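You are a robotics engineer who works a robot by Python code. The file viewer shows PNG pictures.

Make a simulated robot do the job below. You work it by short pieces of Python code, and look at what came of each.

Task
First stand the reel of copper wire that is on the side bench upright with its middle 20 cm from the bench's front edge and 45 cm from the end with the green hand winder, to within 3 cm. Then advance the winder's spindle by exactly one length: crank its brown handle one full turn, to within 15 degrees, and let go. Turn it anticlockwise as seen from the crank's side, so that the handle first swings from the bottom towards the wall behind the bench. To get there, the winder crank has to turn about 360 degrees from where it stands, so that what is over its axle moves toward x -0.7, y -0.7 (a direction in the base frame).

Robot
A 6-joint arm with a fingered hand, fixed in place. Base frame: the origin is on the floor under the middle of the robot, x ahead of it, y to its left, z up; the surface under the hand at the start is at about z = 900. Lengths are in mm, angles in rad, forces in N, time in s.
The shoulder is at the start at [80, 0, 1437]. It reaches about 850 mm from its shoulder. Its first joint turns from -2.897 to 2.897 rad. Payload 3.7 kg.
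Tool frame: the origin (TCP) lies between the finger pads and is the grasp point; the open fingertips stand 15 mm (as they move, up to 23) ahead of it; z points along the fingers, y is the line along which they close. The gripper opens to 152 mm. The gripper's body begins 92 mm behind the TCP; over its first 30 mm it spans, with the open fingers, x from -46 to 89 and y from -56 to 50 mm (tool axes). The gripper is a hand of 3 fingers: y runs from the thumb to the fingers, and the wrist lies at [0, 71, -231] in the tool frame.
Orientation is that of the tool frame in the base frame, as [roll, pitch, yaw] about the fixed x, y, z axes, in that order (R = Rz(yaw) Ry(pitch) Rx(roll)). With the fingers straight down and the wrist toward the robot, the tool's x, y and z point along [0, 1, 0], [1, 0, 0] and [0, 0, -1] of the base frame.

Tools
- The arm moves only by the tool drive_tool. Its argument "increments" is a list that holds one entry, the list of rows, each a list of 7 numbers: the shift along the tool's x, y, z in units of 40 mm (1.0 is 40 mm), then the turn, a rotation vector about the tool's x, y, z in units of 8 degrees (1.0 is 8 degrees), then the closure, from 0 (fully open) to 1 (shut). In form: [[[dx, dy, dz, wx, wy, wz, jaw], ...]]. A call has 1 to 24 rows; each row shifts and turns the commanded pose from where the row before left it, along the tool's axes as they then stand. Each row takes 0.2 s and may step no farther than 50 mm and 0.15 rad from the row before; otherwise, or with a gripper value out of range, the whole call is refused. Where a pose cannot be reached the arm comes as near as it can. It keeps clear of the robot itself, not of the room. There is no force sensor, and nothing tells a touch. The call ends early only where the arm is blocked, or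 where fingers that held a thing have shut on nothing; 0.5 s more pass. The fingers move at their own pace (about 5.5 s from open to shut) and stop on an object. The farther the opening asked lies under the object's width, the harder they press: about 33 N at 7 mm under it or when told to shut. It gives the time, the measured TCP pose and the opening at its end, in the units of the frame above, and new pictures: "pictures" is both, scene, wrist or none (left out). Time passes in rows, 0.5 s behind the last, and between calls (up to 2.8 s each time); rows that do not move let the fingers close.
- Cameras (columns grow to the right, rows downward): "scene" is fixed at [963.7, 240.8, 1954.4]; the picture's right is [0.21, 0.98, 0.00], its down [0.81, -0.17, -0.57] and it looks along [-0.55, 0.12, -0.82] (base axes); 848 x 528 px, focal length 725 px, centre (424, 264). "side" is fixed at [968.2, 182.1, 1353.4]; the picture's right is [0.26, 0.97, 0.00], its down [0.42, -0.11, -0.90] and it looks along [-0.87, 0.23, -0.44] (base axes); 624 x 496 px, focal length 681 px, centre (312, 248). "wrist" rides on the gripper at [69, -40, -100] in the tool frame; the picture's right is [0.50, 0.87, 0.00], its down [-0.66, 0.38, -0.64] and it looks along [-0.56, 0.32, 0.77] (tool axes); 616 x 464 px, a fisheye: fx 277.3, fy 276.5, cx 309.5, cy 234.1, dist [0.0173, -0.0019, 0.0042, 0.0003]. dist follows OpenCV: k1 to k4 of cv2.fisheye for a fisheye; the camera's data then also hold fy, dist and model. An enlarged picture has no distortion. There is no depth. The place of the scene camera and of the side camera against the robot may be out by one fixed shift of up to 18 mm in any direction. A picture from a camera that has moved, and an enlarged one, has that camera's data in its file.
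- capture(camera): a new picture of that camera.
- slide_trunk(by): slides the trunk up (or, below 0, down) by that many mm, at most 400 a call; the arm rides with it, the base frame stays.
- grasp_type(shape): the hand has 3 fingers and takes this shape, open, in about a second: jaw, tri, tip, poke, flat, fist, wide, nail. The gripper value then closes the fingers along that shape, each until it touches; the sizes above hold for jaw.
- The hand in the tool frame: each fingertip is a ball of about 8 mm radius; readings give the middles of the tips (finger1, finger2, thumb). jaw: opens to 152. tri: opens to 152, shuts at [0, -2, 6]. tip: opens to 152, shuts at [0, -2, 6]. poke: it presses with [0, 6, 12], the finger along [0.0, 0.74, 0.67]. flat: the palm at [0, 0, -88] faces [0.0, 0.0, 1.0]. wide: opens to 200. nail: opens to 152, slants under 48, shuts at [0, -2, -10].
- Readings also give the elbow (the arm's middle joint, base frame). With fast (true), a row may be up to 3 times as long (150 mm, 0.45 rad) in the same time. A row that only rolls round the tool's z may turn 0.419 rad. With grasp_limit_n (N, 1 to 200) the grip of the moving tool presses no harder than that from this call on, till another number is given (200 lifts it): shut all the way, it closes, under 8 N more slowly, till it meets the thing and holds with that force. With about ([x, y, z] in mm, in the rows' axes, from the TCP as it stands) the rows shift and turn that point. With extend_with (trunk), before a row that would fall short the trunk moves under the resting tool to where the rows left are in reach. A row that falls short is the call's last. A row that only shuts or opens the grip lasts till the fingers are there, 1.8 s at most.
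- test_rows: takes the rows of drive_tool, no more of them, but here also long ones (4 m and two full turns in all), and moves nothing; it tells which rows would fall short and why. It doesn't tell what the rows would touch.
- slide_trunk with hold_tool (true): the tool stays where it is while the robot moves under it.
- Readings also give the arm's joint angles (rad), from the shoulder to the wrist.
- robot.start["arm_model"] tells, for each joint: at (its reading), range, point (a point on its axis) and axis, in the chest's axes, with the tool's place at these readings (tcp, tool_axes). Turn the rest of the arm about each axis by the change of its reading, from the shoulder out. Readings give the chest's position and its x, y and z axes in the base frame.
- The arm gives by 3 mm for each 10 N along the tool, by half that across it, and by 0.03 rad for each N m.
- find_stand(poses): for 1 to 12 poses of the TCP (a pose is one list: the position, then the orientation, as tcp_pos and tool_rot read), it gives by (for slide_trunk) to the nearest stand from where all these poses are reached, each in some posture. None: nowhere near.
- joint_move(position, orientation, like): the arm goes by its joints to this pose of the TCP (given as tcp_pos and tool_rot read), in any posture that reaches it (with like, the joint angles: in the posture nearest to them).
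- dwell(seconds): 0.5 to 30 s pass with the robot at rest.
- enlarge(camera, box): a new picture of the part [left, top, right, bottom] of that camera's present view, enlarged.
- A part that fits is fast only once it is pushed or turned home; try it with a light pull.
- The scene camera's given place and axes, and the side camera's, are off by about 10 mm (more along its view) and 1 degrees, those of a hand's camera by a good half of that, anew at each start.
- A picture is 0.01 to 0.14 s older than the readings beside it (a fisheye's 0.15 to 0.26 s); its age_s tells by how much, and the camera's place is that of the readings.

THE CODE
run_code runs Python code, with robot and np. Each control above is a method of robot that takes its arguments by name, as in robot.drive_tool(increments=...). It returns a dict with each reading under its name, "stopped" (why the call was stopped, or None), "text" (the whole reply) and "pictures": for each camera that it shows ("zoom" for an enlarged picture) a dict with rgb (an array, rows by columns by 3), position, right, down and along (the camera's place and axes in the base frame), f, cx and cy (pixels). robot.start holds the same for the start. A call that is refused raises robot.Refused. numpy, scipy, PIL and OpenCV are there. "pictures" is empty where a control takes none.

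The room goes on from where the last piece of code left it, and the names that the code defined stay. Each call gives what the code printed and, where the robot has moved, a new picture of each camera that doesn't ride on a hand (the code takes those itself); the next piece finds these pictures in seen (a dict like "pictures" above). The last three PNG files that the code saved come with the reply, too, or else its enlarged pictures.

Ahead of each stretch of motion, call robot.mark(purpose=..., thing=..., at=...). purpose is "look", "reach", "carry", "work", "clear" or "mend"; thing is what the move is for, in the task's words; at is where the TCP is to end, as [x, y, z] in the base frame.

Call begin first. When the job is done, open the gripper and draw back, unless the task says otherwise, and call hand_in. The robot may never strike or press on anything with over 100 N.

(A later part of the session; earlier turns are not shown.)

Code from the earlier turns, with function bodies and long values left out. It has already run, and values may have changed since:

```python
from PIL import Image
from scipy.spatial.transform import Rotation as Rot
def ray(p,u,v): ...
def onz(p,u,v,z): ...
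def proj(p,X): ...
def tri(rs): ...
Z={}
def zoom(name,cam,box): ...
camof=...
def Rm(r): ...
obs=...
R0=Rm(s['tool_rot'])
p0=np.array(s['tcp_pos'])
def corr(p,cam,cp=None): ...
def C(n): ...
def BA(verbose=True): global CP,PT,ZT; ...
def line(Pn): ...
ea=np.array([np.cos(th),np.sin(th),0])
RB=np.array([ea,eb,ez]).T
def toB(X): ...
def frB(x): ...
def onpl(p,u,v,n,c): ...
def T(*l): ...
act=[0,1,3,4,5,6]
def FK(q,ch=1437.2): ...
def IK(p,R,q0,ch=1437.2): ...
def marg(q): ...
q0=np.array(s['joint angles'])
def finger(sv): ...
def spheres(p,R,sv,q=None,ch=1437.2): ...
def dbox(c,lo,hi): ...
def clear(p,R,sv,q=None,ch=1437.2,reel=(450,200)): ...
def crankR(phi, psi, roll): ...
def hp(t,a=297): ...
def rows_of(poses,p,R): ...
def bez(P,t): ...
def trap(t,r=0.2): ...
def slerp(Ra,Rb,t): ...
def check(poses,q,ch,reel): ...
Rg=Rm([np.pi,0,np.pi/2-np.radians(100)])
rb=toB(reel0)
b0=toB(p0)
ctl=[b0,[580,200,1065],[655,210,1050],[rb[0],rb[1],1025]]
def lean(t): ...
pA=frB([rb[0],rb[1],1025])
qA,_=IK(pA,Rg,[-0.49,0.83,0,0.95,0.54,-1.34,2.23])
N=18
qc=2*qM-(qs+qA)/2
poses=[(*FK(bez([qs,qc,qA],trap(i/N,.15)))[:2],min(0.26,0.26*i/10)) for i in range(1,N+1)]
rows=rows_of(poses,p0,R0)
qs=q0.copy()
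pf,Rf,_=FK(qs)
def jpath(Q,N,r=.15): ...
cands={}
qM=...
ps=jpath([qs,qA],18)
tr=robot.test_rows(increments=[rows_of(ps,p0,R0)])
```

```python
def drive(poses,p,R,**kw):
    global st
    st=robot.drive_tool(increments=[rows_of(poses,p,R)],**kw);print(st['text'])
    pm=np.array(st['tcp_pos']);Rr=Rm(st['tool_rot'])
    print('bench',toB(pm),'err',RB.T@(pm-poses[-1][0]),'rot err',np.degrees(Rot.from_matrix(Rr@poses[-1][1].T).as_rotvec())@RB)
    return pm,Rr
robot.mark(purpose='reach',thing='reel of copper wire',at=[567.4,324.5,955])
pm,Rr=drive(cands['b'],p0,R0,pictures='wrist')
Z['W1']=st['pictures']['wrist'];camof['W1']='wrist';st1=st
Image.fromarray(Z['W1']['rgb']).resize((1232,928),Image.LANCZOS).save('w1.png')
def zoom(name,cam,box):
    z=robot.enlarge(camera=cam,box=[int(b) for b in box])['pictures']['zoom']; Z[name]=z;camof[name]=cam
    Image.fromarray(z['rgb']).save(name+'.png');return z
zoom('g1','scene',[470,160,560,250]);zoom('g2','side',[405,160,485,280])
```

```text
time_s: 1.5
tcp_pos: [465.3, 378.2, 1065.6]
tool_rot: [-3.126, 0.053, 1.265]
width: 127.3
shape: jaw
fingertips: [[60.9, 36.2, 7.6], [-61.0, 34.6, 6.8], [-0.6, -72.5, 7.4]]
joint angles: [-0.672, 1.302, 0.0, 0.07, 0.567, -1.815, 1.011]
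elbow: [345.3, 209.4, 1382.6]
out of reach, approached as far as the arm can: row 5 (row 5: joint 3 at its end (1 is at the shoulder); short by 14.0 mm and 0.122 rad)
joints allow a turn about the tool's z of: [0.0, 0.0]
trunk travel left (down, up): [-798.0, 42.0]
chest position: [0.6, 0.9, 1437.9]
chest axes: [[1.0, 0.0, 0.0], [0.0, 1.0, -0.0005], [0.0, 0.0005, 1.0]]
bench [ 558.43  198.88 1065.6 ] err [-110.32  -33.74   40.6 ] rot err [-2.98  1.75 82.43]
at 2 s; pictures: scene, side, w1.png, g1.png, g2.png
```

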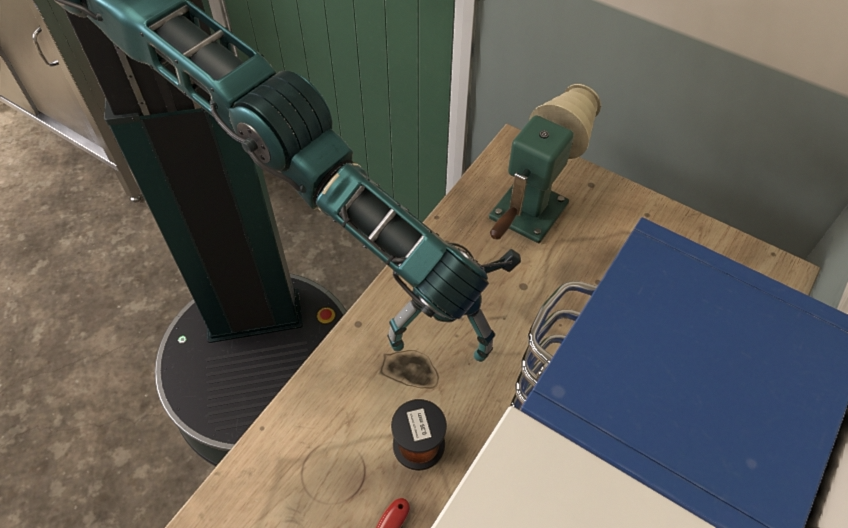

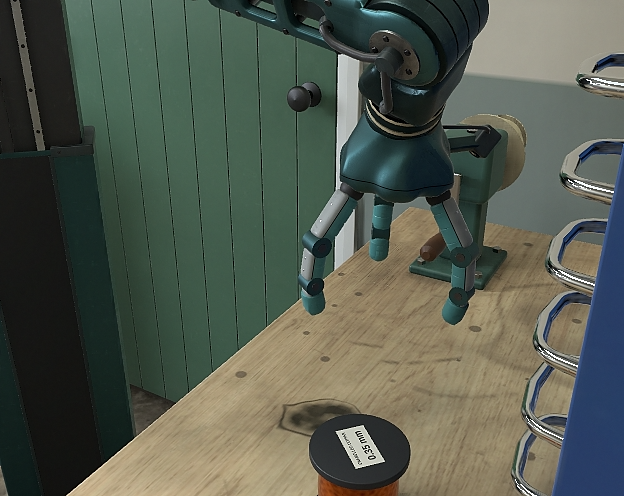

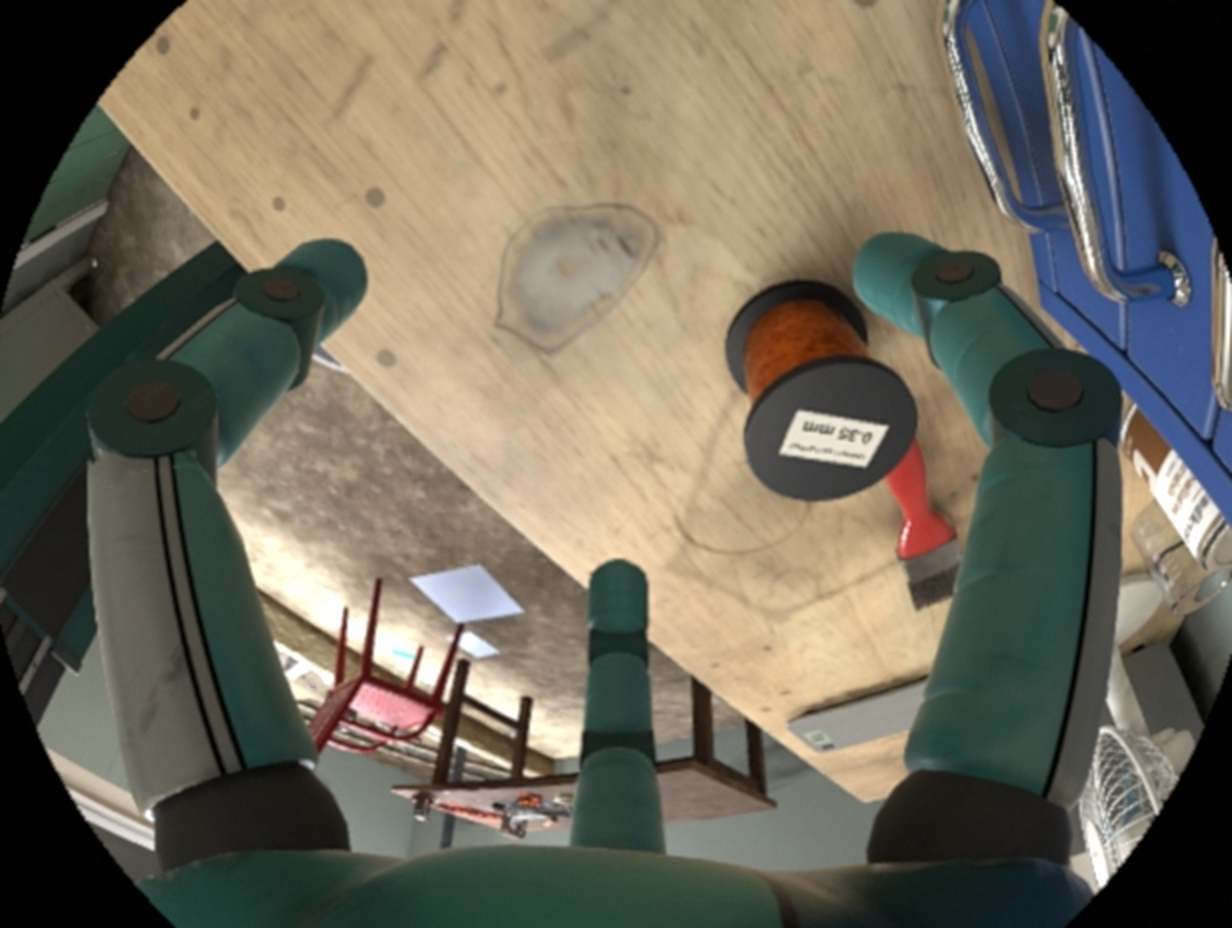

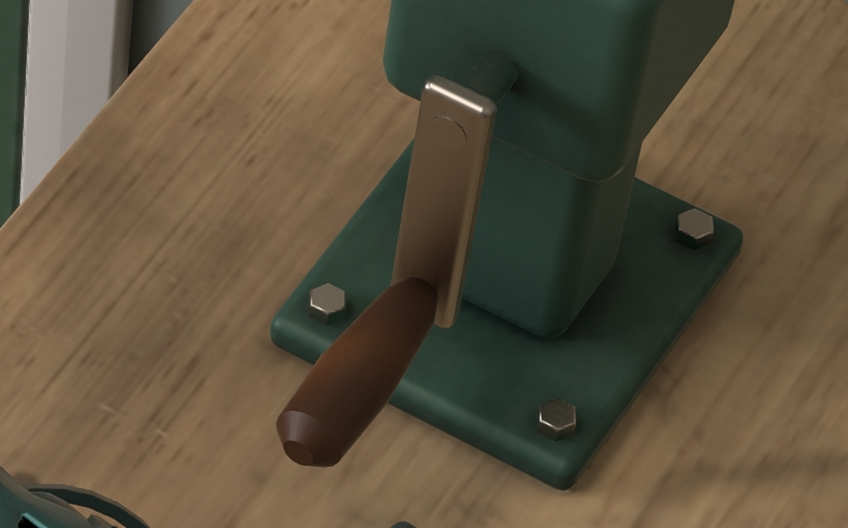

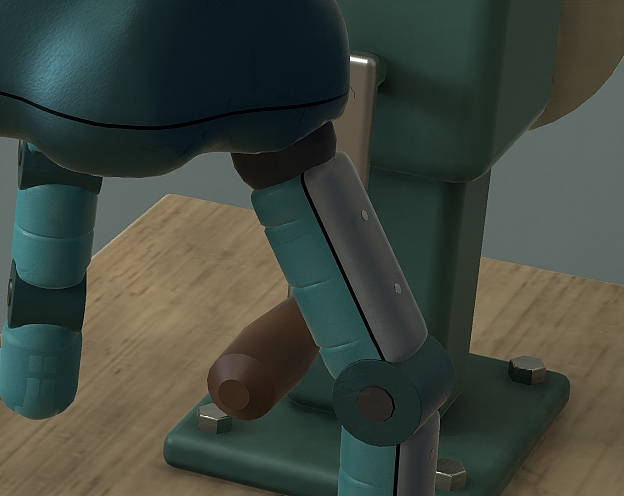

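```python
def finger(sv):
    B=np.array([34.,-92]);Tp=np.array([84-76*sv,7.]);d=Tp-B;D=np.linalg.norm(d);L1,L2=55,57.5
    a=np.arctan2(d[0],d[1])+np.arccos(min(1,(L1**2+D*D-L2**2)/(2*L1*D)));K=B+L1*np.array([np.sin(a),np.cos(a)])
    return np.array([B,K,K+(Tp-K)*.6+[2,0],Tp])
q1=np.array(st['joint angles'])
print('handle end',T(('g1',298,452),('f1',233,394)),'axle',T(('g1',447,134),('f1',340,93)))
for tgt in ([rb[0],rb[1],1025],[rb[0],215,1030],[rb[0],200,1035],[660,190,1040]):
    qe,_=IK(frB(tgt),Rg,qA);L=[]
    for t in np.linspace(0,1,21):
        q=q1+(qe-q1)*t;p,R,_=FK(q);L.append(np.r_[toB(p),clear(p,R,.16,q,reel=rb[:2]),toB(p+R@[91,-45,-122])])
    L=np.array(L);print(tgt,qe,L[:,3:7].min(0).round());print(L[::2].round())
```

```text
handle end (array([320.25, 150.37, 979.27]), array([0.1, 0.1])) axle (array([ 252.04,  152.19, 1053.72]), array([0.4, 0.4]))
[np.float64(668.7422992043363), np.float64(232.6215537195509), 1025] [-0.49  0.83  0.    0.95  0.54 -1.34  2.23] [ 35.  99. -11. 219.]
[[ 559.  198. 1065.   83.  142.   32.  219.  476.  265. 1183.]
 [ 576.  207. 1057.   72.  135.   33.  239.  497.  284. 1171.]
 [ 593.  214. 1049.   57.  124.   26.  258.  520.  301. 1161.]
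 [ 607.  220. 1042.   47.  115.   13.  271.  544.  315. 1153.]
 [ 621.  224. 1037.   41.  108.    2.  285.  570.  326. 1148.]
 [ 632.  227. 1032.   38.  103.   -5.  299.  595.  333. 1144.]
 [ 642.  229. 1029.   35.  100.  -10.  314.  621.  338. 1143.]
 [ 651.  230. 1026.   35.   99.  -11.  330.  647.  339. 1142.]
 [ 658.  231. 1024.   35.   99.    5.  345.  672.  336. 1143.]
 [ 664.  232. 1024.   36.  102.   26.  360.  696.  330. 1145.]
 [ 669.  233. 1025.   38.  106.   32.  365.  718.  321. 1147.]]
[np.float64(668.7422992043363), 215, 1030] [-0.48  0.77  0.    1.1   0.54 -1.42  2.27] [ 33. 101.  -4. 219.]
[[ 559.  198. 1065.   83.  142.   32.  219.  476.  265. 1183.]
 [ 577.  207. 1056.   71.  135.   33.  239.  498.  284. 1171.]
 [ 594.  214. 1049.   56.  124.   26.  260.  521.  300. 1161.]
 [ 609.  219. 1043.   47.  115.   14.  273.  546.  314. 1153.]
 [ 623.  222. 1038.   41.  109.    5.  287.  572.  323. 1148.]
 [ 635.  223. 1033.   38.  104.   -1.  301.  598.  329. 1145.]
 [ 645.  223. 1030.   36.  101.   -4.  316.  624.  332. 1144.]
 [ 654.  222. 1028.   36.  101.   -2.  331.  649.  330. 1144.]
 [ 660.  220. 1027.   34.  102.   13.  345.  674.  325. 1146.]
 [ 665.  218. 1028.   33.  105.   33.  358.  697.  316. 1149.]
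 [ 669.  215. 1030.   35.  111.   50.  364.  718.  304. 1152.]]
[np.float64(668.7422992043363), 200, 1035] [-0.47  0.72  0.    1.22  0.54 -1.48  2.3 ] [ 33. 103.   1. 219.]
[[ 559.  198. 1065.   83.  142.   32.  219.  476.  265. 1183.]
 [ 578.  207. 1057.   71.  135.   33.  240.  499.  284. 1171.]
 [ 595.  214. 1049.   56.  124.   27.  261.  523.  300. 1161.]
 [ 611.  218. 1043.   47.  116.   15.  275.  548.  312. 1154.]
 [ 625.  220. 1038.   42.  110.    7.  289.  574.  321. 1149.]
 [ 637.  220. 1035.   40.  105.    2.  303.  600.  326. 1146.]
 [ 647.  218. 1032.   38.  103.    1.  318.  626.  327. 1146.]
 [ 656.  215. 1031.   38.  103.    5.  332.  651.  323. 1147.]
 [ 662.  211. 1031.   34.  105.   21.  345.  675.  315. 1149.]
 [ 666.  206. 1032.   33.  109.   42.  358.  697.  304. 1153.]
 [ 669.  200. 1035.   37.  116.   64.  365.  718.  289. 1157.]]
[660, 190, 1040] [-0.48  0.69  0.    1.31  0.53 -1.53  2.33] [ 38. 105.   4. 219.]
[[ 559.  198. 1065.   83.  142.   32.  219.  476.  265. 1183.]
 [ 578.  207. 1057.   71.  135.   33.  239.  498.  284. 1171.]
 [ 595.  214. 1050.   57.  124.   27.  260.  522.  300. 1161.]
 [ 610.  217. 1044.   48.  116.   15.  273.  546.  312. 1154.]
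 [ 623.  219. 1039.   43.  110.    8.  287.  571.  320. 1150.]
 [ 635.  218. 1036.   41.  107.    4.  300.  597.  324. 1148.]
 [ 644.  215. 1034.   40.  105.    4.  314.  622.  323. 1148.]
 [ 651.  210. 1034.   40.  106.    9.  327.  646.  319. 1149.]
 [ 656.  204. 1034.   38.  108.   23.  339.  669.  309. 1153.]
 [ 659.  198. 1036.   38.  114.   43.  350.  690.  296. 1157.]
 [ 660.  190. 1040.   42.  121.   65.  359.  709.  279. 1162.]]
at 2 s; pictures: none, as the robot has not moved
```

```python
for tgt,fr in (([610,188,1045],.42),([615,190,1042],.5),([620,190,1040],.55)):
    Re=slerp(R0,Rg,fr);qe,_=IK(frB(tgt),Re,qA);L=[]
    for t in np.linspace(0,1,21):
        q=q1+(qe-q1)*t;p,R,_=FK(q);L.append(np.r_[toB(p),clear(p,R,.16,q,reel=rb[:2]),toB(p+R@[91,-45,-122])])
    L=np.array(L);print(tgt,qe,L[:,3:7].min(0).round());print(L[::4].round())
```

```text
[610, 188, 1045] [-0.55  0.88  0.    0.93  0.72 -1.94  1.51] [ 46. 126.  32. 219.]
[[ 559.  198. 1065.   83.  142.   32.  219.  476.  265. 1183.]
 [ 571.  205. 1058.   73.  137.   33.  235.  494.  278. 1177.]
 [ 583.  208. 1053.   65.  132.   39.  251.  512.  286. 1172.]
 [ 593.  206. 1049.   55.  129.   38.  260.  529.  288. 1169.]
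 [ 602.  199. 1046.   48.  127.   42.  269.  545.  285. 1167.]
 [ 610.  188. 1045.   46.  126.   50.  276.  561.  277. 1167.]]
[615, 190, 1042] [-0.54  0.85  0.    0.98  0.73 -1.87  1.62] [ 43. 123.  31. 219.]
[[ 559.  198. 1065.   83.  142.   32.  219.  476.  265. 1183.]
 [ 573.  207. 1057.   72.  135.   33.  238.  497.  281. 1175.]
 [ 587.  211. 1050.   61.  130.   34.  254.  519.  292. 1169.]
 [ 598.  209. 1046.   50.  125.   31.  264.  540.  296. 1165.]
 [ 608.  202. 1043.   44.  123.   34.  273.  560.  293. 1164.]
 [ 615.  190. 1042.   43.  123.   43.  281.  578.  285. 1164.]]
[620, 190, 1040] [-0.53  0.83  0.    1.02  0.72 -1.83  1.69] [ 41. 120.  27. 219.]
[[ 559.  198. 1065.   83.  142.   32.  219.  476.  265. 1183.]
 [ 575.  208. 1056.   71.  134.   34.  241.  500.  284. 1173.]
 [ 590.  212. 1049.   57.  128.   31.  257.  524.  295. 1166.]
 [ 603.  210. 1044.   46.  123.   27.  268.  548.  300. 1162.]
 [ 613.  203. 1041.   42.  120.   30.  278.  571.  297. 1161.]
 [ 620.  190. 1040.   41.  121.   40.  287.  592.  287. 1162.]]
at 2 s; pictures: none, as the robot has not moved
```

```python
Re=slerp(R0,Rg,.5);pe=frB([615,190,1042]);qe,_=IK(pe,Re,qA)
st=robot.joint_move(position=pe.tolist(),orientation=Rot.from_matrix(Re).as_euler('xyz').tolist(),like=qe.tolist());print(st['text'])
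pm=np.array(st['tcp_pos']);Rr=Rm(st['tool_rot']);print(toB(pm))
N=16
ctl=[toB(pm),[665,192,1040],[rb[0],rb[1],1040],[rb[0],rb[1],1025],[rb[0],rb[1],1000],[rb[0],rb[1],950]]
poses=[(frB(bez(ctl,trap(i/N))),slerp(Rr,Rg,trap(i/9)),0.24) for i in range(1,N+1)]
check(poses,np.array(st['joint angles']),st['chest position'][2],rb[:2])
print(robot.test_rows(increments=[rows_of(poses,pm,Rr)])['text'])
zoom('h1','wrist',[250,100,450,300])
for k in ('L1','L2','L3','L4'): print(k,proj(C('h1'),PT[k]))
```

```text
time_s: 3.6
tcp_pos: [500.2, 331.9, 1042.6]
tool_rot: [3.142, 0.001, 0.698]
width: 130.9
shape: jaw
fingertips: [[64.4, 37.9, 7.0], [-63.7, 36.8, 7.7], [-0.7, -73.7, 5.3]]
joint angles: [-0.538, 0.848, 0.0, 0.988, 0.728, -1.876, 1.625]
elbow: [320.5, 144.4, 1237.3]
trunk travel left (down, up): [-798.0, 42.0]
chest position: [1.0, 0.6, 1436.3]
chest axes: [[1.0, 0.0, -0.0001], [0.0, 1.0, -0.0002], [0.0001, 0.0002, 1.0]]
[ 615.81  190.57 1042.6 ]
[ 619.  191. 1042.] 0.24 e 0.0 m 0.15 [-0.53  0.85  0.99  0.73 -1.86  1.65] cl [ 43. 123.  41. 288.]
[ 627.  192. 1042.] 0.24 e 0.0 m 0.19 [-0.52  0.83  1.02  0.72 -1.82  1.72] cl [ 43. 123.  37. 298.]
[ 638.  195. 1041.] 0.24 e 0.0 m 0.25 [-0.5   0.82  1.04  0.71 -1.76  1.8 ] cl [ 42. 122.  31. 311.]
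[ 648.  201. 1040.] 0.24 e 0.0 m 0.32 [-0.48  0.82  1.03  0.69 -1.69  1.88] cl [ 41. 121.  24. 326.]
[ 656.  208. 1038.] 0.24 e 0.0 m 0.39 [-0.48  0.83  1.02  0.67 -1.61  1.96] cl [ 40. 119.  24. 338.]
[ 661.  215. 1035.] 0.24 e 0.0 m 0.47 [-0.48  0.82  1.02  0.63 -1.54  2.05] cl [ 39. 116.  29. 350.]
[ 664.  220. 1032.] 0.24 e 0.0 m 0.55 [-0.48  0.82  1.02  0.59 -1.46  2.14] cl [ 37. 113.  37. 361.]
[ 667.  225. 1026.] 0.24 e 0.0 m 0.62 [-0.49  0.81  1.01  0.56 -1.39  2.22] cl [ 33. 107.  44. 364.]
[ 668.  228. 1020.] 0.24 e 0.0 m 0.66 [-0.49  0.81  0.98  0.54 -1.35  2.24] cl [ 28. 101.  39. 364.]
[ 668.  231. 1011.] 0.24 e 0.0 m 0.69 [-0.49  0.82  0.93  0.55 -1.31  2.21] cl [ 23.  92.  37. 364.]
[ 669.  232. 1001.] 0.24 e 0.0 m 0.73 [-0.49  0.83  0.88  0.56 -1.28  2.19] cl [ 17.  82.  36. 364.]
[669. 232. 989.] 0.24 e 0.0 m 0.77 [-0.49  0.83  0.83  0.56 -1.23  2.16] cl [ 15.  70.  35. 364.]
[669. 233. 975.] 0.24 e 0.0 m 0.72 [-0.49  0.84  0.76  0.58 -1.18  2.13] cl [ 15.  56.  35. 365.]
[669. 233. 962.] 0.24 e 0.0 m 0.65 [-0.49  0.85  0.68  0.59 -1.13  2.09] cl [ 15.  43.  35. 366.]
[669. 233. 953.] 0.24 e 0.0 m 0.59 [-0.49  0.86  0.62  0.61 -1.09  2.06] cl [ 15.  34.  35. 366.]
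[669. 233. 950.] 0.24 e 0.0 m 0.57 [-0.49  0.87  0.6   0.61 -1.08  2.05] cl [ 15.  31.  35. 367.]
every row is in reach
fingertips at the last pose, as now bent (base frame): [[623.0, 277.0, 943.0], [497.0, 299.0, 942.0], [579.0, 398.0, 944.0]]
L1 [400.99 212.68]
L2 [376.15 115.79]
L3 [595.19  21.17]
L4 [603.62 133.52]
at 4 s; pictures: scene, side, h1.png
```

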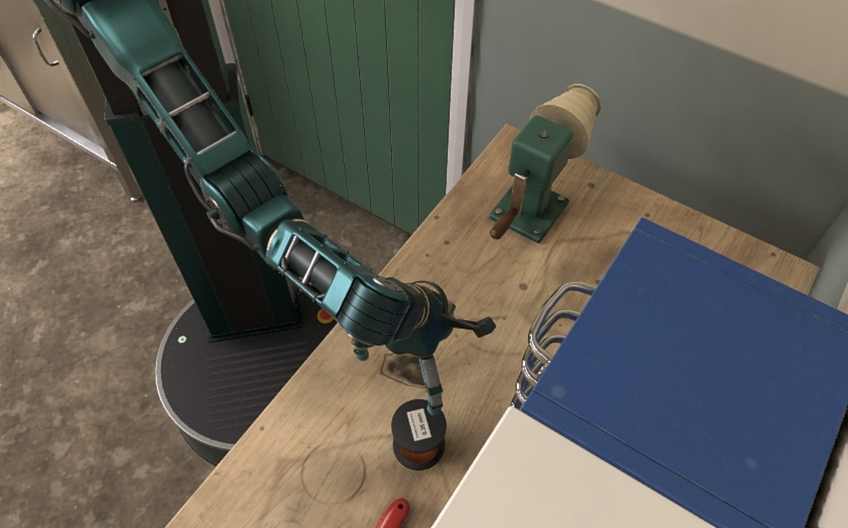

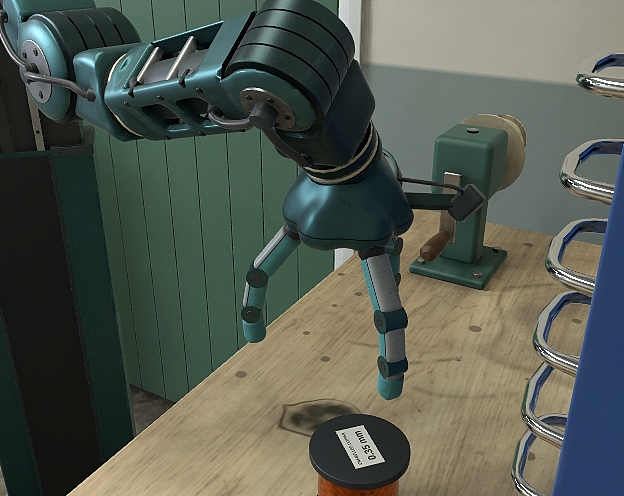

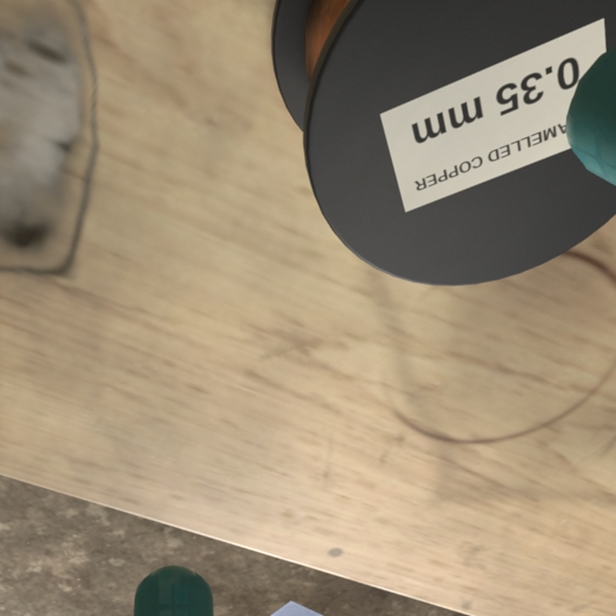

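```python
obs['L1'].append(('h1',405,212));obs['L2'].append(('h1',381,113));obs['L3'].append(('h1',604,17));obs['K9'].append(('h1',335,552))
zoom('g3','side',[405,160,485,280])
robot.mark(purpose='reach',thing='reel of copper wire',at=[567.4,324.5,950])
pg=poses[-1][0]
pm,Rr=drive(poses+[(pg,Rg,0.68)],pm,Rr,pictures='wrist')
Z['W2']=st['pictures']['wrist'];camof['W2']='wrist'
Image.fromarray(Z['W2']['rgb']).resize((1232,928),Image.LANCZOS).save('w2.png')
```

```text
time_s: 8.8
tcp_pos: [567.0, 324.3, 948.2]
tool_rot: [3.139, -0.004, -0.176]
width: 59.3
shape: jaw
fingertips: [[34.9, 19.9, 6.2], [-30.1, 16.3, 5.5], [0.3, -37.2, 4.5]]
joint angles: [-0.496, 0.859, 0.0, 0.614, 0.604, -1.077, 2.058]
elbow: [329.0, 131.7, 1239.5]
joints allow a turn about the tool's z of: [0.698, -0.175]
trunk travel left (down, up): [-798.0, 42.0]
chest position: [1.3, 0.3, 1436.3]
chest axes: [[1.0, 0.0, -0.0004], [0.0, 1.0, 0.0], [0.0004, 0.0, 1.0]]
bench [668.6 232.2 948.2] err [-0.14 -0.42 -1.8 ] rot err [ 0.01 -0.27 -0.08]
at 9 s; pictures: scene, side, g3.png, w2.png
```

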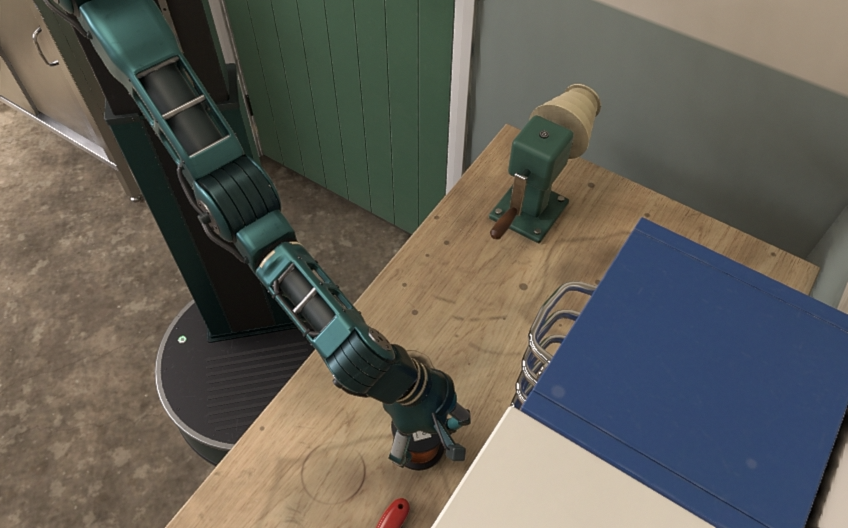

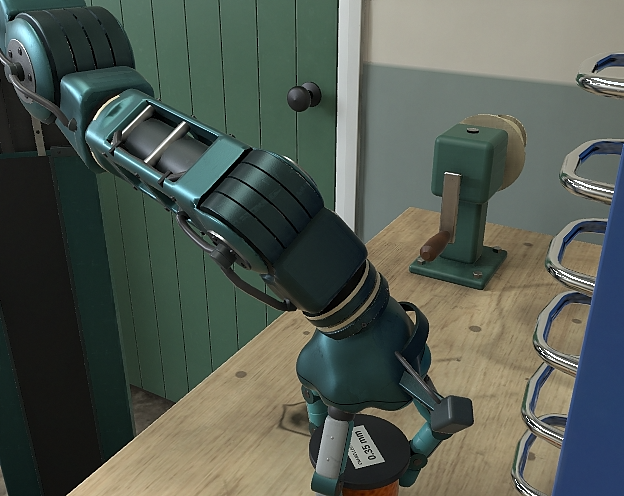

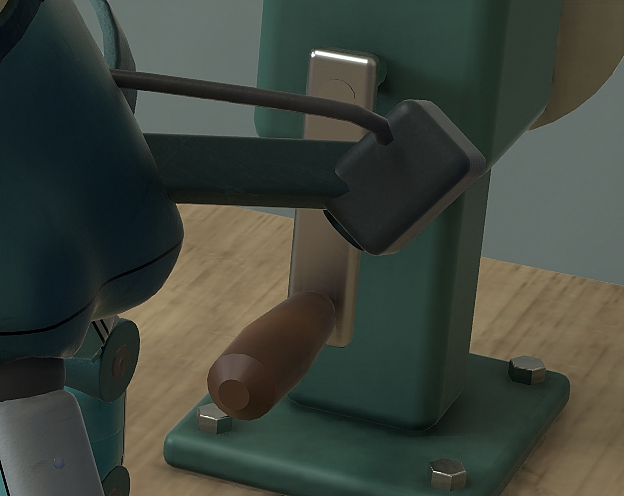

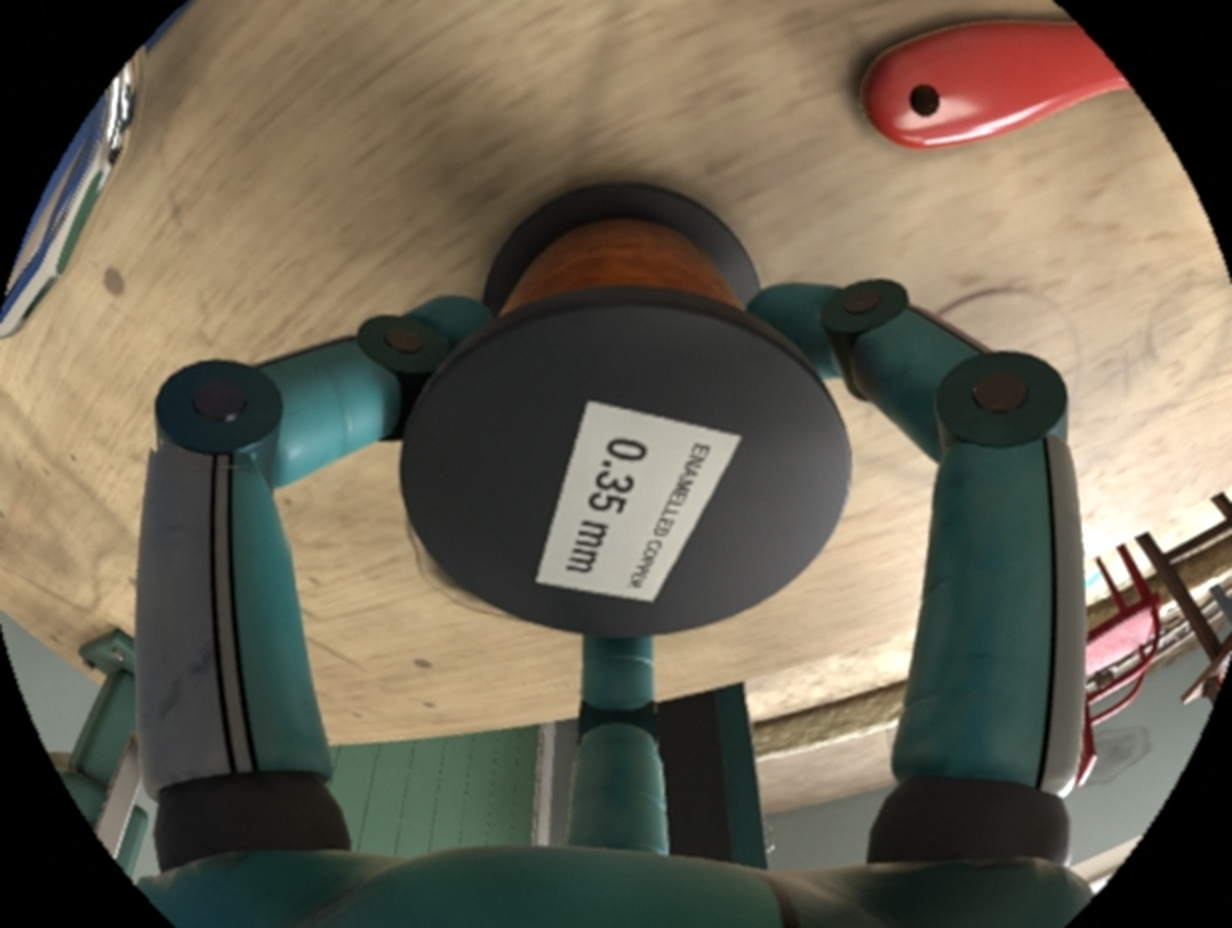

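```python
pG,RG=pm.copy(),Rr.copy();bg=toB(pm);N=18;zg=bg[2]
ctl=[bg,[bg[0],bg[1]-8,zg+60],[625,175,zg+40],[490,195,zg+40],[450,200,zg+45],[450,200,zg+15],[450,200,zg+0.5]]
poses=[(frB(bez(ctl,trap(i/N))),Rr,0.68) for i in range(1,N+1)]
check(poses,np.array(st['joint angles']),st['chest position'][2],(2000,0))
t_=robot.test_rows(increments=[rows_of(poses,pm,Rr)])['text'];print(t_)
if t_.startswith('every') and min(clear(p,R,j)[2] for p,R,j in poses)>20:
    robot.mark(purpose='carry',thing='reel of copper wire',at=poses[-1][0].tolist())
    pm,Rr=drive(poses,pm,Rr,pictures='wrist')
    Z['W3']=st['pictures']['wrist'];camof['W3']='wrist'
    Image.fromarray(Z['W3']['rgb']).resize((1232,928),Image.LANCZOS).save('w3.png')
    zoom('i1','side',[340,290,480,430])
```

```text
[669. 232. 952.] 0.68 e 0.0 m 0.6 [-0.49  0.85  0.64  0.6  -1.09  2.07] cl [1218.   32.   44.  365.]
[668. 230. 960.] 0.68 e 0.0 m 0.69 [-0.49  0.83  0.73  0.58 -1.14  2.1 ] cl [1220.   41.   46.  364.]
[663. 225. 972.] 0.68 e 0.0 m 0.8 [-0.5   0.79  0.85  0.56 -1.21  2.16] cl [1225.   53.   45.  360.]
[652. 217. 981.] 0.68 e 0.0 m 0.73 [-0.52  0.74  0.99  0.54 -1.28  2.22] cl [1237.   62.   39.  351.]
[633. 209. 987.] 0.68 e 0.0 m 0.69 [-0.55  0.69  1.1   0.52 -1.32  2.28] cl [1256.   68.   33.  332.]
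[609. 203. 989.] 0.68 e 0.0 m 0.66 [-0.59  0.65  1.19  0.49 -1.34  2.35] cl [1279.   70.   30.  309.]
[582. 198. 990.] 0.68 e 0.0 m 0.6 [-0.64  0.62  1.25  0.46 -1.34  2.41] cl [1305.   71.   34.  282.]
[554. 196. 989.] 0.68 e 0.0 m 0.54 [-0.7   0.6   1.28  0.43 -1.33  2.46] cl [1332.   70.   36.  254.]
[527. 195. 988.] 0.68 e 0.0 m 0.49 [-0.76  0.59  1.29  0.4  -1.31  2.51] cl [1350.   69.   37.  227.]
[503. 196. 985.] 0.68 e 0.0 m 0.45 [-0.81  0.59  1.28  0.38 -1.28  2.55] cl [1361.   66.   37.  203.]
[484. 197. 982.] 0.68 e 0.0 m 0.41 [-0.85  0.59  1.26  0.36 -1.25  2.59] cl [1370.   63.   36.  183.]
[469. 198. 977.] 0.68 e 0.0 m 0.39 [-0.88  0.6   1.23  0.34 -1.22  2.61] cl [1377.   58.   35.  168.]
[459. 199. 971.] 0.68 e 0.0 m 0.38 [-0.9   0.6   1.2   0.33 -1.19  2.62] cl [1381.   52.   36.  158.]
[453. 200. 964.] 0.68 e 0.0 m 0.38 [-0.91  0.61  1.17  0.33 -1.16  2.62] cl [1384.   45.   37.  152.]
[451. 200. 957.] 0.68 e 0.0 m 0.39 [-0.92  0.61  1.14  0.33 -1.13  2.62] cl [1385.   38.   37.  150.]
[450. 200. 952.] 0.68 e 0.0 m 0.39 [-0.92  0.61  1.13  0.33 -1.12  2.61] cl [1385.   33.   38.  150.]
[450. 200. 950.] 0.68 e 0.0 m 0.4 [-0.92  0.61  1.12  0.33 -1.11  2.61] cl [1385.   30.   38.  149.]
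[450. 200. 949.] 0.68 e 0.0 m 0.4 [-0.92  0.61  1.11  0.33 -1.1   2.61] cl [1385.   30.   38.  149.]
every row is in reach
fingertips at the last pose, as now bent (base frame): [[419.0, 430.0, 945.0], [356.0, 444.0, 945.0], [395.0, 492.0, 946.0]]
time_s: 12.9
tcp_pos: [388.5, 457.1, 949.4]
tool_rot: [3.14, -0.002, -0.174]
width: 59.3
shape: jaw
fingertips: [[34.9, 19.9, 6.2], [-30.1, 16.3, 5.5], [-0.2, -36.5, 4.3]]
joint angles: [-0.918, 0.599, 0.0, 1.127, 0.337, -1.108, 2.609]
elbow: [210.9, 176.4, 1177.0]
joints allow a turn about the tool's z of: [0.175, -1.047]
trunk travel left (down, up): [-798.0, 42.0]
chest position: [1.3, 1.7, 1437.7]
chest axes: [[1.0, 0.0, -0.0007], [0.0, 1.0, -0.0012], [0.0007, 0.0012, 1.0]]
bench [448.34 200.84 949.4 ] err [-1.66  0.84  0.7 ] rot err [-0.02  0.13  0.11]
at 13 s; pictures: scene, side, w3.png, i1.png
```

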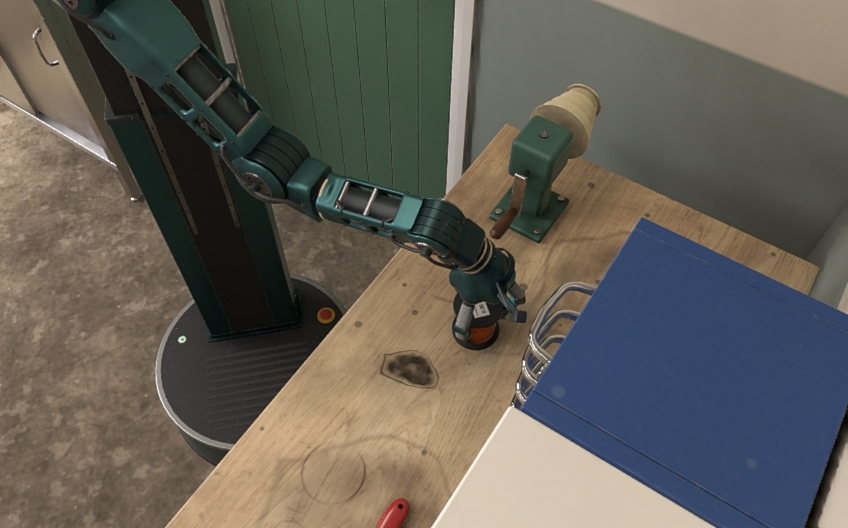

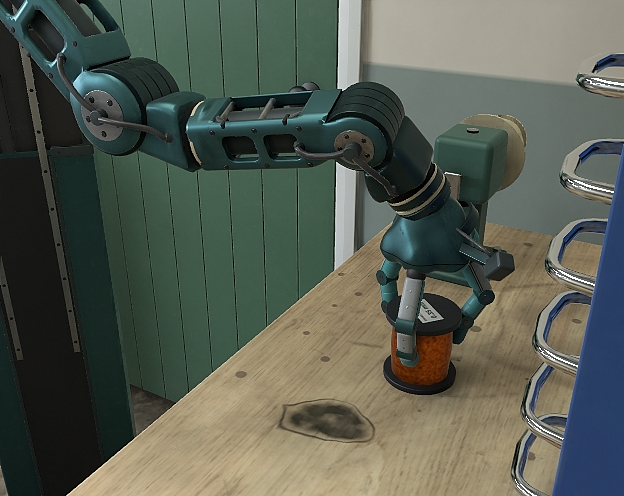

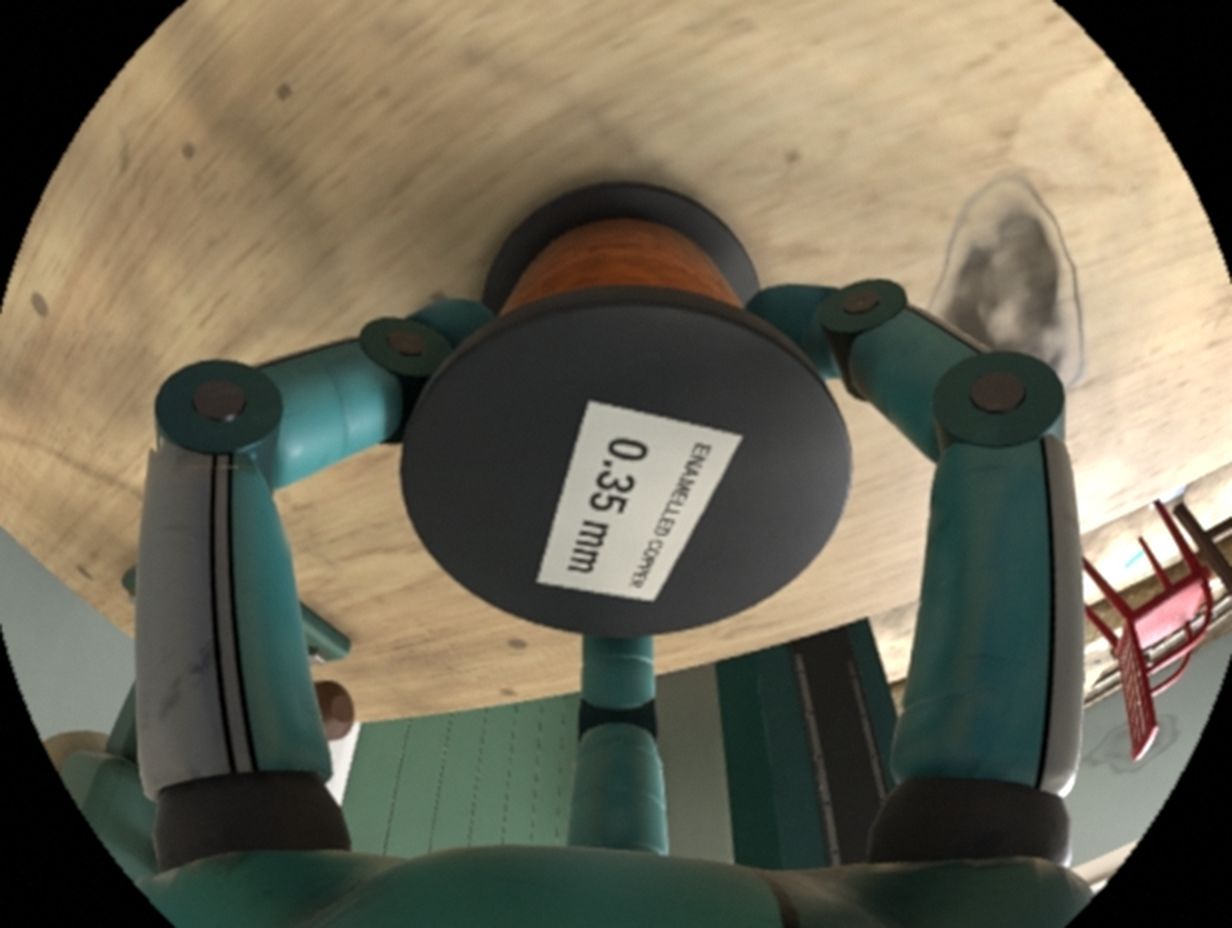

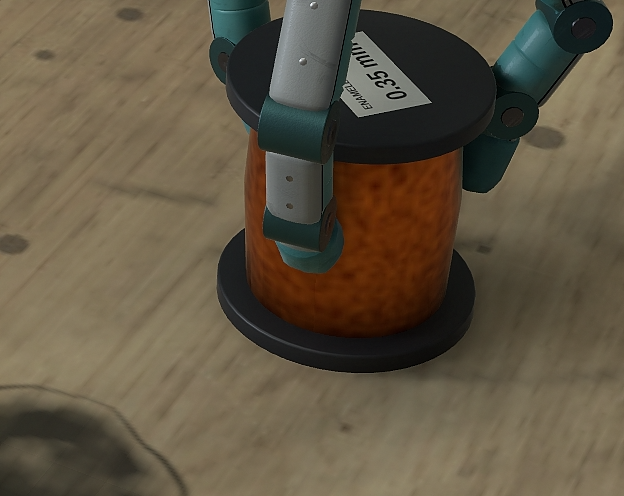

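```python
GT=np.array([0,3.5,5.5])
def hp(t,a=293): return frB([a,150.4+71.5*np.sin(t),1050.8-71.5*np.cos(t)])
for phi in (36,40):
  for psi in (30,45,55):
    for roll in (0,15,-15):
        R=crankR(*np.radians([phi,psi,roll]));q=np.array([-.86,.6,0,.9,1.5,-1.5,1.]);Q=[];Cl=[];E_=0
        for t in np.linspace(0,2*np.pi,25):
            p=hp(t)-R@GT;q,e=IK(p,R,q);Q.append(q);Cl.append(clear(p,R,.83,q,reel=(448,201)));E_=max(E_,e)
        Q=np.array(Q);print(phi,psi,roll,'e',round(E_,1),'cl',np.min(Cl,0).round(),Q.min(0)[act],Q.max(0)[act])
print('axle',T(('g1',446,133),('g3',338,96)))
print('top L',T(('g1',429,85),('g3',313,54)),'top R',T(('g1',488,112),('g3',371,60)))
```

```text
36 30 0 e 8.5 cl [31. 51. 94. 16.] [-0.86  0.57 -1.11  1.62 -1.62 -0.24] [-0.84  1.48  0.68  1.64 -1.55  0.72]
36 30 15 e 2.5 cl [ 31.  55. 110.  17.] [-0.87  0.19  0.24  1.63 -1.47  0.72] [-0.85  0.85  1.63  1.77 -1.35  1.58]
36 30 -15 e 12.5 cl [31. 47. 80. 17.] [-0.86  0.63 -1.08  1.46 -1.66 -0.39] [-0.84  1.49  0.61  1.5  -1.57  0.5 ]
36 45 0 e 4.2 cl [ 27.  41. 112.  16.] [-0.87  0.19  0.24  1.61 -1.58  0.23] [-0.84  0.87  1.61  1.62 -1.53  1.1 ]
36 45 15 e 1.7 cl [ 27.  45. 125.  17.] [-0.87  0.15  0.24  1.67 -1.53  0.43] [-0.85  0.81  1.63  1.78 -1.38  1.28]
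36 45 -15 e 4.9 cl [ 26.  39. 101.  17.] [-0.87  0.22  0.24  1.45 -1.68  0.05] [-0.85  0.89  1.61  1.52 -1.6   0.93]
36 55 0 e 3.9 cl [ 25.  34. 121.  16.] [-0.87  0.49 -1.14  1.59 -1.61 -0.77] [-0.84  1.43  0.73  1.61 -1.57  0.25]
36 55 15 e 3.7 cl [ 25.  37. 133.  17.] [-0.87  0.12  0.24  1.7  -1.57  0.2 ] [-0.85  0.78  1.62  1.77 -1.4   1.07]
36 55 -15 e 2.1 cl [ 20.  35. 113.  17.] [-0.87  0.18  0.24  1.44 -1.67 -0.12] [-0.85  0.84  1.63  1.49 -1.58  0.74]
40 30 0 e 0.0 cl [ 39.  52. 102.  15.] [-0.88  0.22  0.36  1.54 -1.51  0.66] [-0.86  0.83  1.65  1.6  -1.48  1.45]
40 30 15 e 0.0 cl [ 39.  55. 118.  16.] [-0.89  0.17  0.61  1.54 -1.37  0.94] [-0.86  0.7   1.7   1.7  -1.31  1.65]
40 30 -15 e 3.5 cl [38. 49. 88. 16.] [-0.88  0.55 -1.15  1.45 -1.61 -0.42] [-0.86  1.54  0.81  1.5  -1.49  0.64]
40 45 0 e 0.0 cl [ 35.  43. 123.  15.] [-0.89  0.16  0.59  1.54 -1.5   0.46] [-0.86  0.69  1.69  1.59 -1.48  1.16]
40 45 15 e 0.0 cl [ 35.  47. 137.  16.] [-0.89  0.11  0.65  1.59 -1.41  0.65] [-0.86  0.63  1.71  1.74 -1.32  1.34]
40 45 -15 e 0.0 cl [ 33.  42. 112.  16.] [-0.89  0.19  0.56  1.44 -1.64  0.28] [-0.86  0.73  1.69  1.46 -1.56  0.99]
40 55 0 e 0.0 cl [ 33.  36. 134.  15.] [-0.89  0.12  0.6   1.54 -1.5   0.26] [-0.86  0.65  1.7   1.6  -1.47  0.96]
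40 55 15 e 0.0 cl [ 33.  38. 146.  16.] [-0.9   0.09  0.6   1.63 -1.44  0.42] [-0.86  0.62  1.7   1.76 -1.33  1.11]
40 55 -15 e 0.0 cl [ 28.  38. 126.  16.] [-0.89  0.15  0.64  1.42 -1.62  0.12] [-0.86  0.67  1.71  1.43 -1.53  0.8 ]
axle (array([ 250.51,  151.18, 1052.07]), array([0.4, 0.4]))
top L (array([ 246.49,  141.39, 1062.64]), array([0.2, 0.2])) top R (array([ 247.48,  160.4 , 1064.27]), array([0.5, 0.5]))
at 13 s; pictures: none, as the robot has not moved
```

```python
GT=np.array([0,-1.5,5.5])
for phi in (40,43,46):
  for psi in (25,35,45):
    for roll in (30,-30,90,-90):
        R=crankR(*np.radians([phi,psi,roll]));q=np.array([-.86,.6,0,.9,1.3,-1.3,1.+np.radians(roll)]);Q=[];Cl=[];E_=0
        for t in np.linspace(0,2*np.pi,25):
            p=hp(t)-R@GT;q,e=IK(p,R,q);Q.append(q);Cl.append(clear(p,R,.83,q,reel=(448,201)));E_=max(E_,e)
        Q=np.array(Q);print(phi,psi,roll,'e',round(E_,1),'cl',np.min(Cl,0).round(),Q.min(0)[act],Q.max(0)[act],'turn',round(np.degrees(Rot.from_matrix(Rr.T@R).magnitude())))
```

```text
40 25 30 e 0.0 cl [32. 56. 94. 20.] [-0.9   0.14  0.73  1.47 -1.2   1.26] [-0.87  0.64  1.74  1.75 -1.13  1.97] turn 65
40 25 -30 e 13.4 cl [30. 48. 63. 20.] [-0.88  0.35  0.24  1.3  -1.82  0.25] [-0.86  1.03  1.54  1.46 -1.62  1.12] turn 108
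40 25 90 e 0.0 cl [ 3. 48. 92. 19.] [-1.05  0.02  1.24  0.55 -0.85  2.74] [-0.97  0.44  1.98  1.14 -0.48  3.46] turn 59
40 25 -90 e 5.4 cl [34. 58. 56. 19.] [-0.97  0.43  0.24  0.69 -2.22 -0.45] [-0.93  1.1   1.6   0.93 -1.61  0.23] turn 160
40 35 30 e 0.0 cl [ 33.  53. 111.  20.] [-0.9   0.1   0.74  1.54 -1.24  1.05] [-0.87  0.6   1.74  1.81 -1.13  1.74] turn 71
40 35 -30 e 3.9 cl [28. 46. 82. 20.] [-0.88  0.29  0.24  1.28 -1.8   0.12] [-0.86  0.96  1.62  1.41 -1.6   0.97] turn 113
40 35 90 e 0.0 cl [ 8. 46. 96. 19.] [-1.06 -0.03  1.22  0.67 -0.66  2.2 ] [-0.97  0.38  1.98  1.6  -0.39  3.24] turn 61
40 35 -90 e 0.0 cl [34. 55. 84. 19.] [-0.98  0.34  0.72  0.67 -2.16 -0.38] [-0.93  0.84  1.73  0.84 -1.69  0.11] turn 164
40 45 30 e 0.0 cl [ 30.  49. 129.  20.] [-0.9   0.07  0.7   1.63 -1.29  0.81] [-0.87  0.57  1.73  1.87 -1.15  1.5 ] turn 77
40 45 -30 e 0.0 cl [ 25.  44. 100.  20.] [-0.89  0.23  0.51  1.27 -1.78  0.1 ] [-0.86  0.78  1.68  1.36 -1.6   0.81] turn 119
40 45 90 e 0.0 cl [ 11.  43. 101.  19.] [-1.08 -0.08  1.15  0.94 -0.49  1.6 ] [-0.98  0.35  1.94  2.11 -0.35  2.88] turn 64
40 45 -90 e 0.0 cl [ 32.  51. 112.  19.] [-1.    0.26  0.96  0.64 -2.06 -0.42] [-0.94  0.71  1.83  0.74 -1.62 -0.01] turn 169
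43 25 30 e 0.0 cl [36. 56. 97. 19.] [-0.91  0.13  0.85  1.39 -1.15  1.34] [-0.88  0.61  1.78  1.68 -1.1   2.02] turn 63
43 25 -30 e 7.5 cl [36. 49. 68. 19.] [-0.89  0.62 -1.12  1.27 -1.68 -0.42] [-0.87  1.58  0.78  1.34 -1.4   0.56] turn 106
43 25 90 e 0.0 cl [ 9. 49. 94. 19.] [-1.08  0.02  1.28  0.45 -0.88  2.88] [-0.99  0.43  2.01  0.98 -0.46  3.51] turn 57
43 25 -90 e 1.5 cl [38. 58. 63. 19.] [-0.99  0.65 -1.15  0.65 -1.85 -0.93] [-0.94  1.71  0.94  0.85 -0.98 -0.18] turn 159
43 35 30 e 0.0 cl [ 38.  53. 115.  19.] [-0.92  0.09  0.87  1.46 -1.17  1.12] [-0.88  0.56  1.79  1.76 -1.1   1.8 ] turn 68
43 35 -30 e 0.0 cl [34. 48. 89. 19.] [-0.9   0.27  0.47  1.27 -1.79  0.3 ] [-0.87  0.84  1.67  1.36 -1.61  1.03] turn 112
43 35 90 e 0.0 cl [ 13.  47. 100.  19.] [-1.1  -0.04  1.27  0.54 -0.68  2.32] [-0.99  0.37  2.01  1.45 -0.34  3.32] turn 59
43 35 -90 e 0.0 cl [40. 55. 92. 19.] [-1.01  0.34  0.8   0.64 -2.17 -0.3 ] [-0.95  0.82  1.76  0.8  -1.71  0.16] turn 163
43 45 30 e 0.0 cl [ 36.  49. 133.  19.] [-0.92  0.05  0.84  1.55 -1.21  0.88] [-0.88  0.53  1.78  1.83 -1.1   1.55] turn 75
43 45 -30 e 0.0 cl [ 31.  47. 108.  19.] [-0.91  0.21  0.71  1.25 -1.76  0.22] [-0.87  0.72  1.73  1.31 -1.58  0.86] turn 117
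43 45 90 e 0.0 cl [ 16.  46. 106.  19.] [-1.11 -0.09  1.21  0.77 -0.48  1.61] [-1.    0.33  1.97  2.07 -0.28  3.01] turn 63
43 45 -90 e 0.0 cl [ 38.  51. 120.  19.] [-1.02  0.25  1.03  0.6  -2.08 -0.35] [-0.96  0.69  1.87  0.7  -1.63  0.04] turn 168
46 25 30 e 0.0 cl [ 39.  56. 101.  19.] [-0.93  0.13  0.94  1.3  -1.15  1.41] [-0.89  0.58  1.83  1.61 -1.07  2.08] turn 60
46 25 -30 e 1.9 cl [41. 50. 73. 19.] [-0.91  0.33  0.24  1.25 -1.81  0.36] [-0.88  1.    1.63  1.37 -1.58  1.22] turn 105
46 25 90 e 0.0 cl [15. 50. 98. 18.] [-1.11  0.02  1.32  0.36 -0.92  3.01] [-1.01  0.43  2.04  0.81 -0.46  3.55] turn 55
46 25 -90 e 0.0 cl [40. 58. 69. 18.] [-1.01  0.43  0.44  0.63 -2.25 -0.27] [-0.96  1.01  1.65  0.87 -1.7   0.32] turn 158
46 35 30 e 0.0 cl [ 41.  53. 118.  19.] [-0.94  0.07  0.97  1.38 -1.11  1.18] [-0.9   0.52  1.84  1.7  -1.05  1.85] turn 66
46 35 -30 e 0.0 cl [39. 49. 95. 19.] [-0.92  0.26  0.67  1.24 -1.78  0.42] [-0.88  0.77  1.72  1.31 -1.6   1.08] turn 110
46 35 90 e 0.0 cl [ 19.  49. 104.  18.] [-1.13 -0.04  1.32  0.41 -0.7   2.49] [-1.02  0.36  2.03  1.25 -0.31  3.4 ] turn 57
46 35 -90 e 0.0 cl [42. 55. 99. 18.] [-1.03  0.34  0.87  0.6  -2.19 -0.23] [-0.97  0.8   1.79  0.76 -1.72  0.21] turn 162
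46 45 30 e 0.0 cl [ 42.  50. 137.  19.] [-0.95  0.03  0.95  1.48 -1.14  0.93] [-0.9   0.49  1.83  1.79 -1.05  1.6 ] turn 73
46 45 -30 e 0.0 cl [ 37.  48. 116.  19.] [-0.93  0.2   0.84  1.22 -1.74  0.31] [-0.89  0.67  1.78  1.26 -1.55  0.91] turn 116
46 45 90 e 0.0 cl [ 22.  47. 110.  18.] [-1.15 -0.09  1.26  0.58 -0.48  1.62] [-1.02  0.32  2.    2.03 -0.22  3.14] turn 61
46 45 -90 e 0.0 cl [ 44.  52. 129.  18.] [-1.05  0.25  1.09  0.57 -2.09 -0.28] [-0.98  0.68  1.9   0.66 -1.64  0.09] turn 166
at 13 s; pictures: none, as the robot has not moved
```

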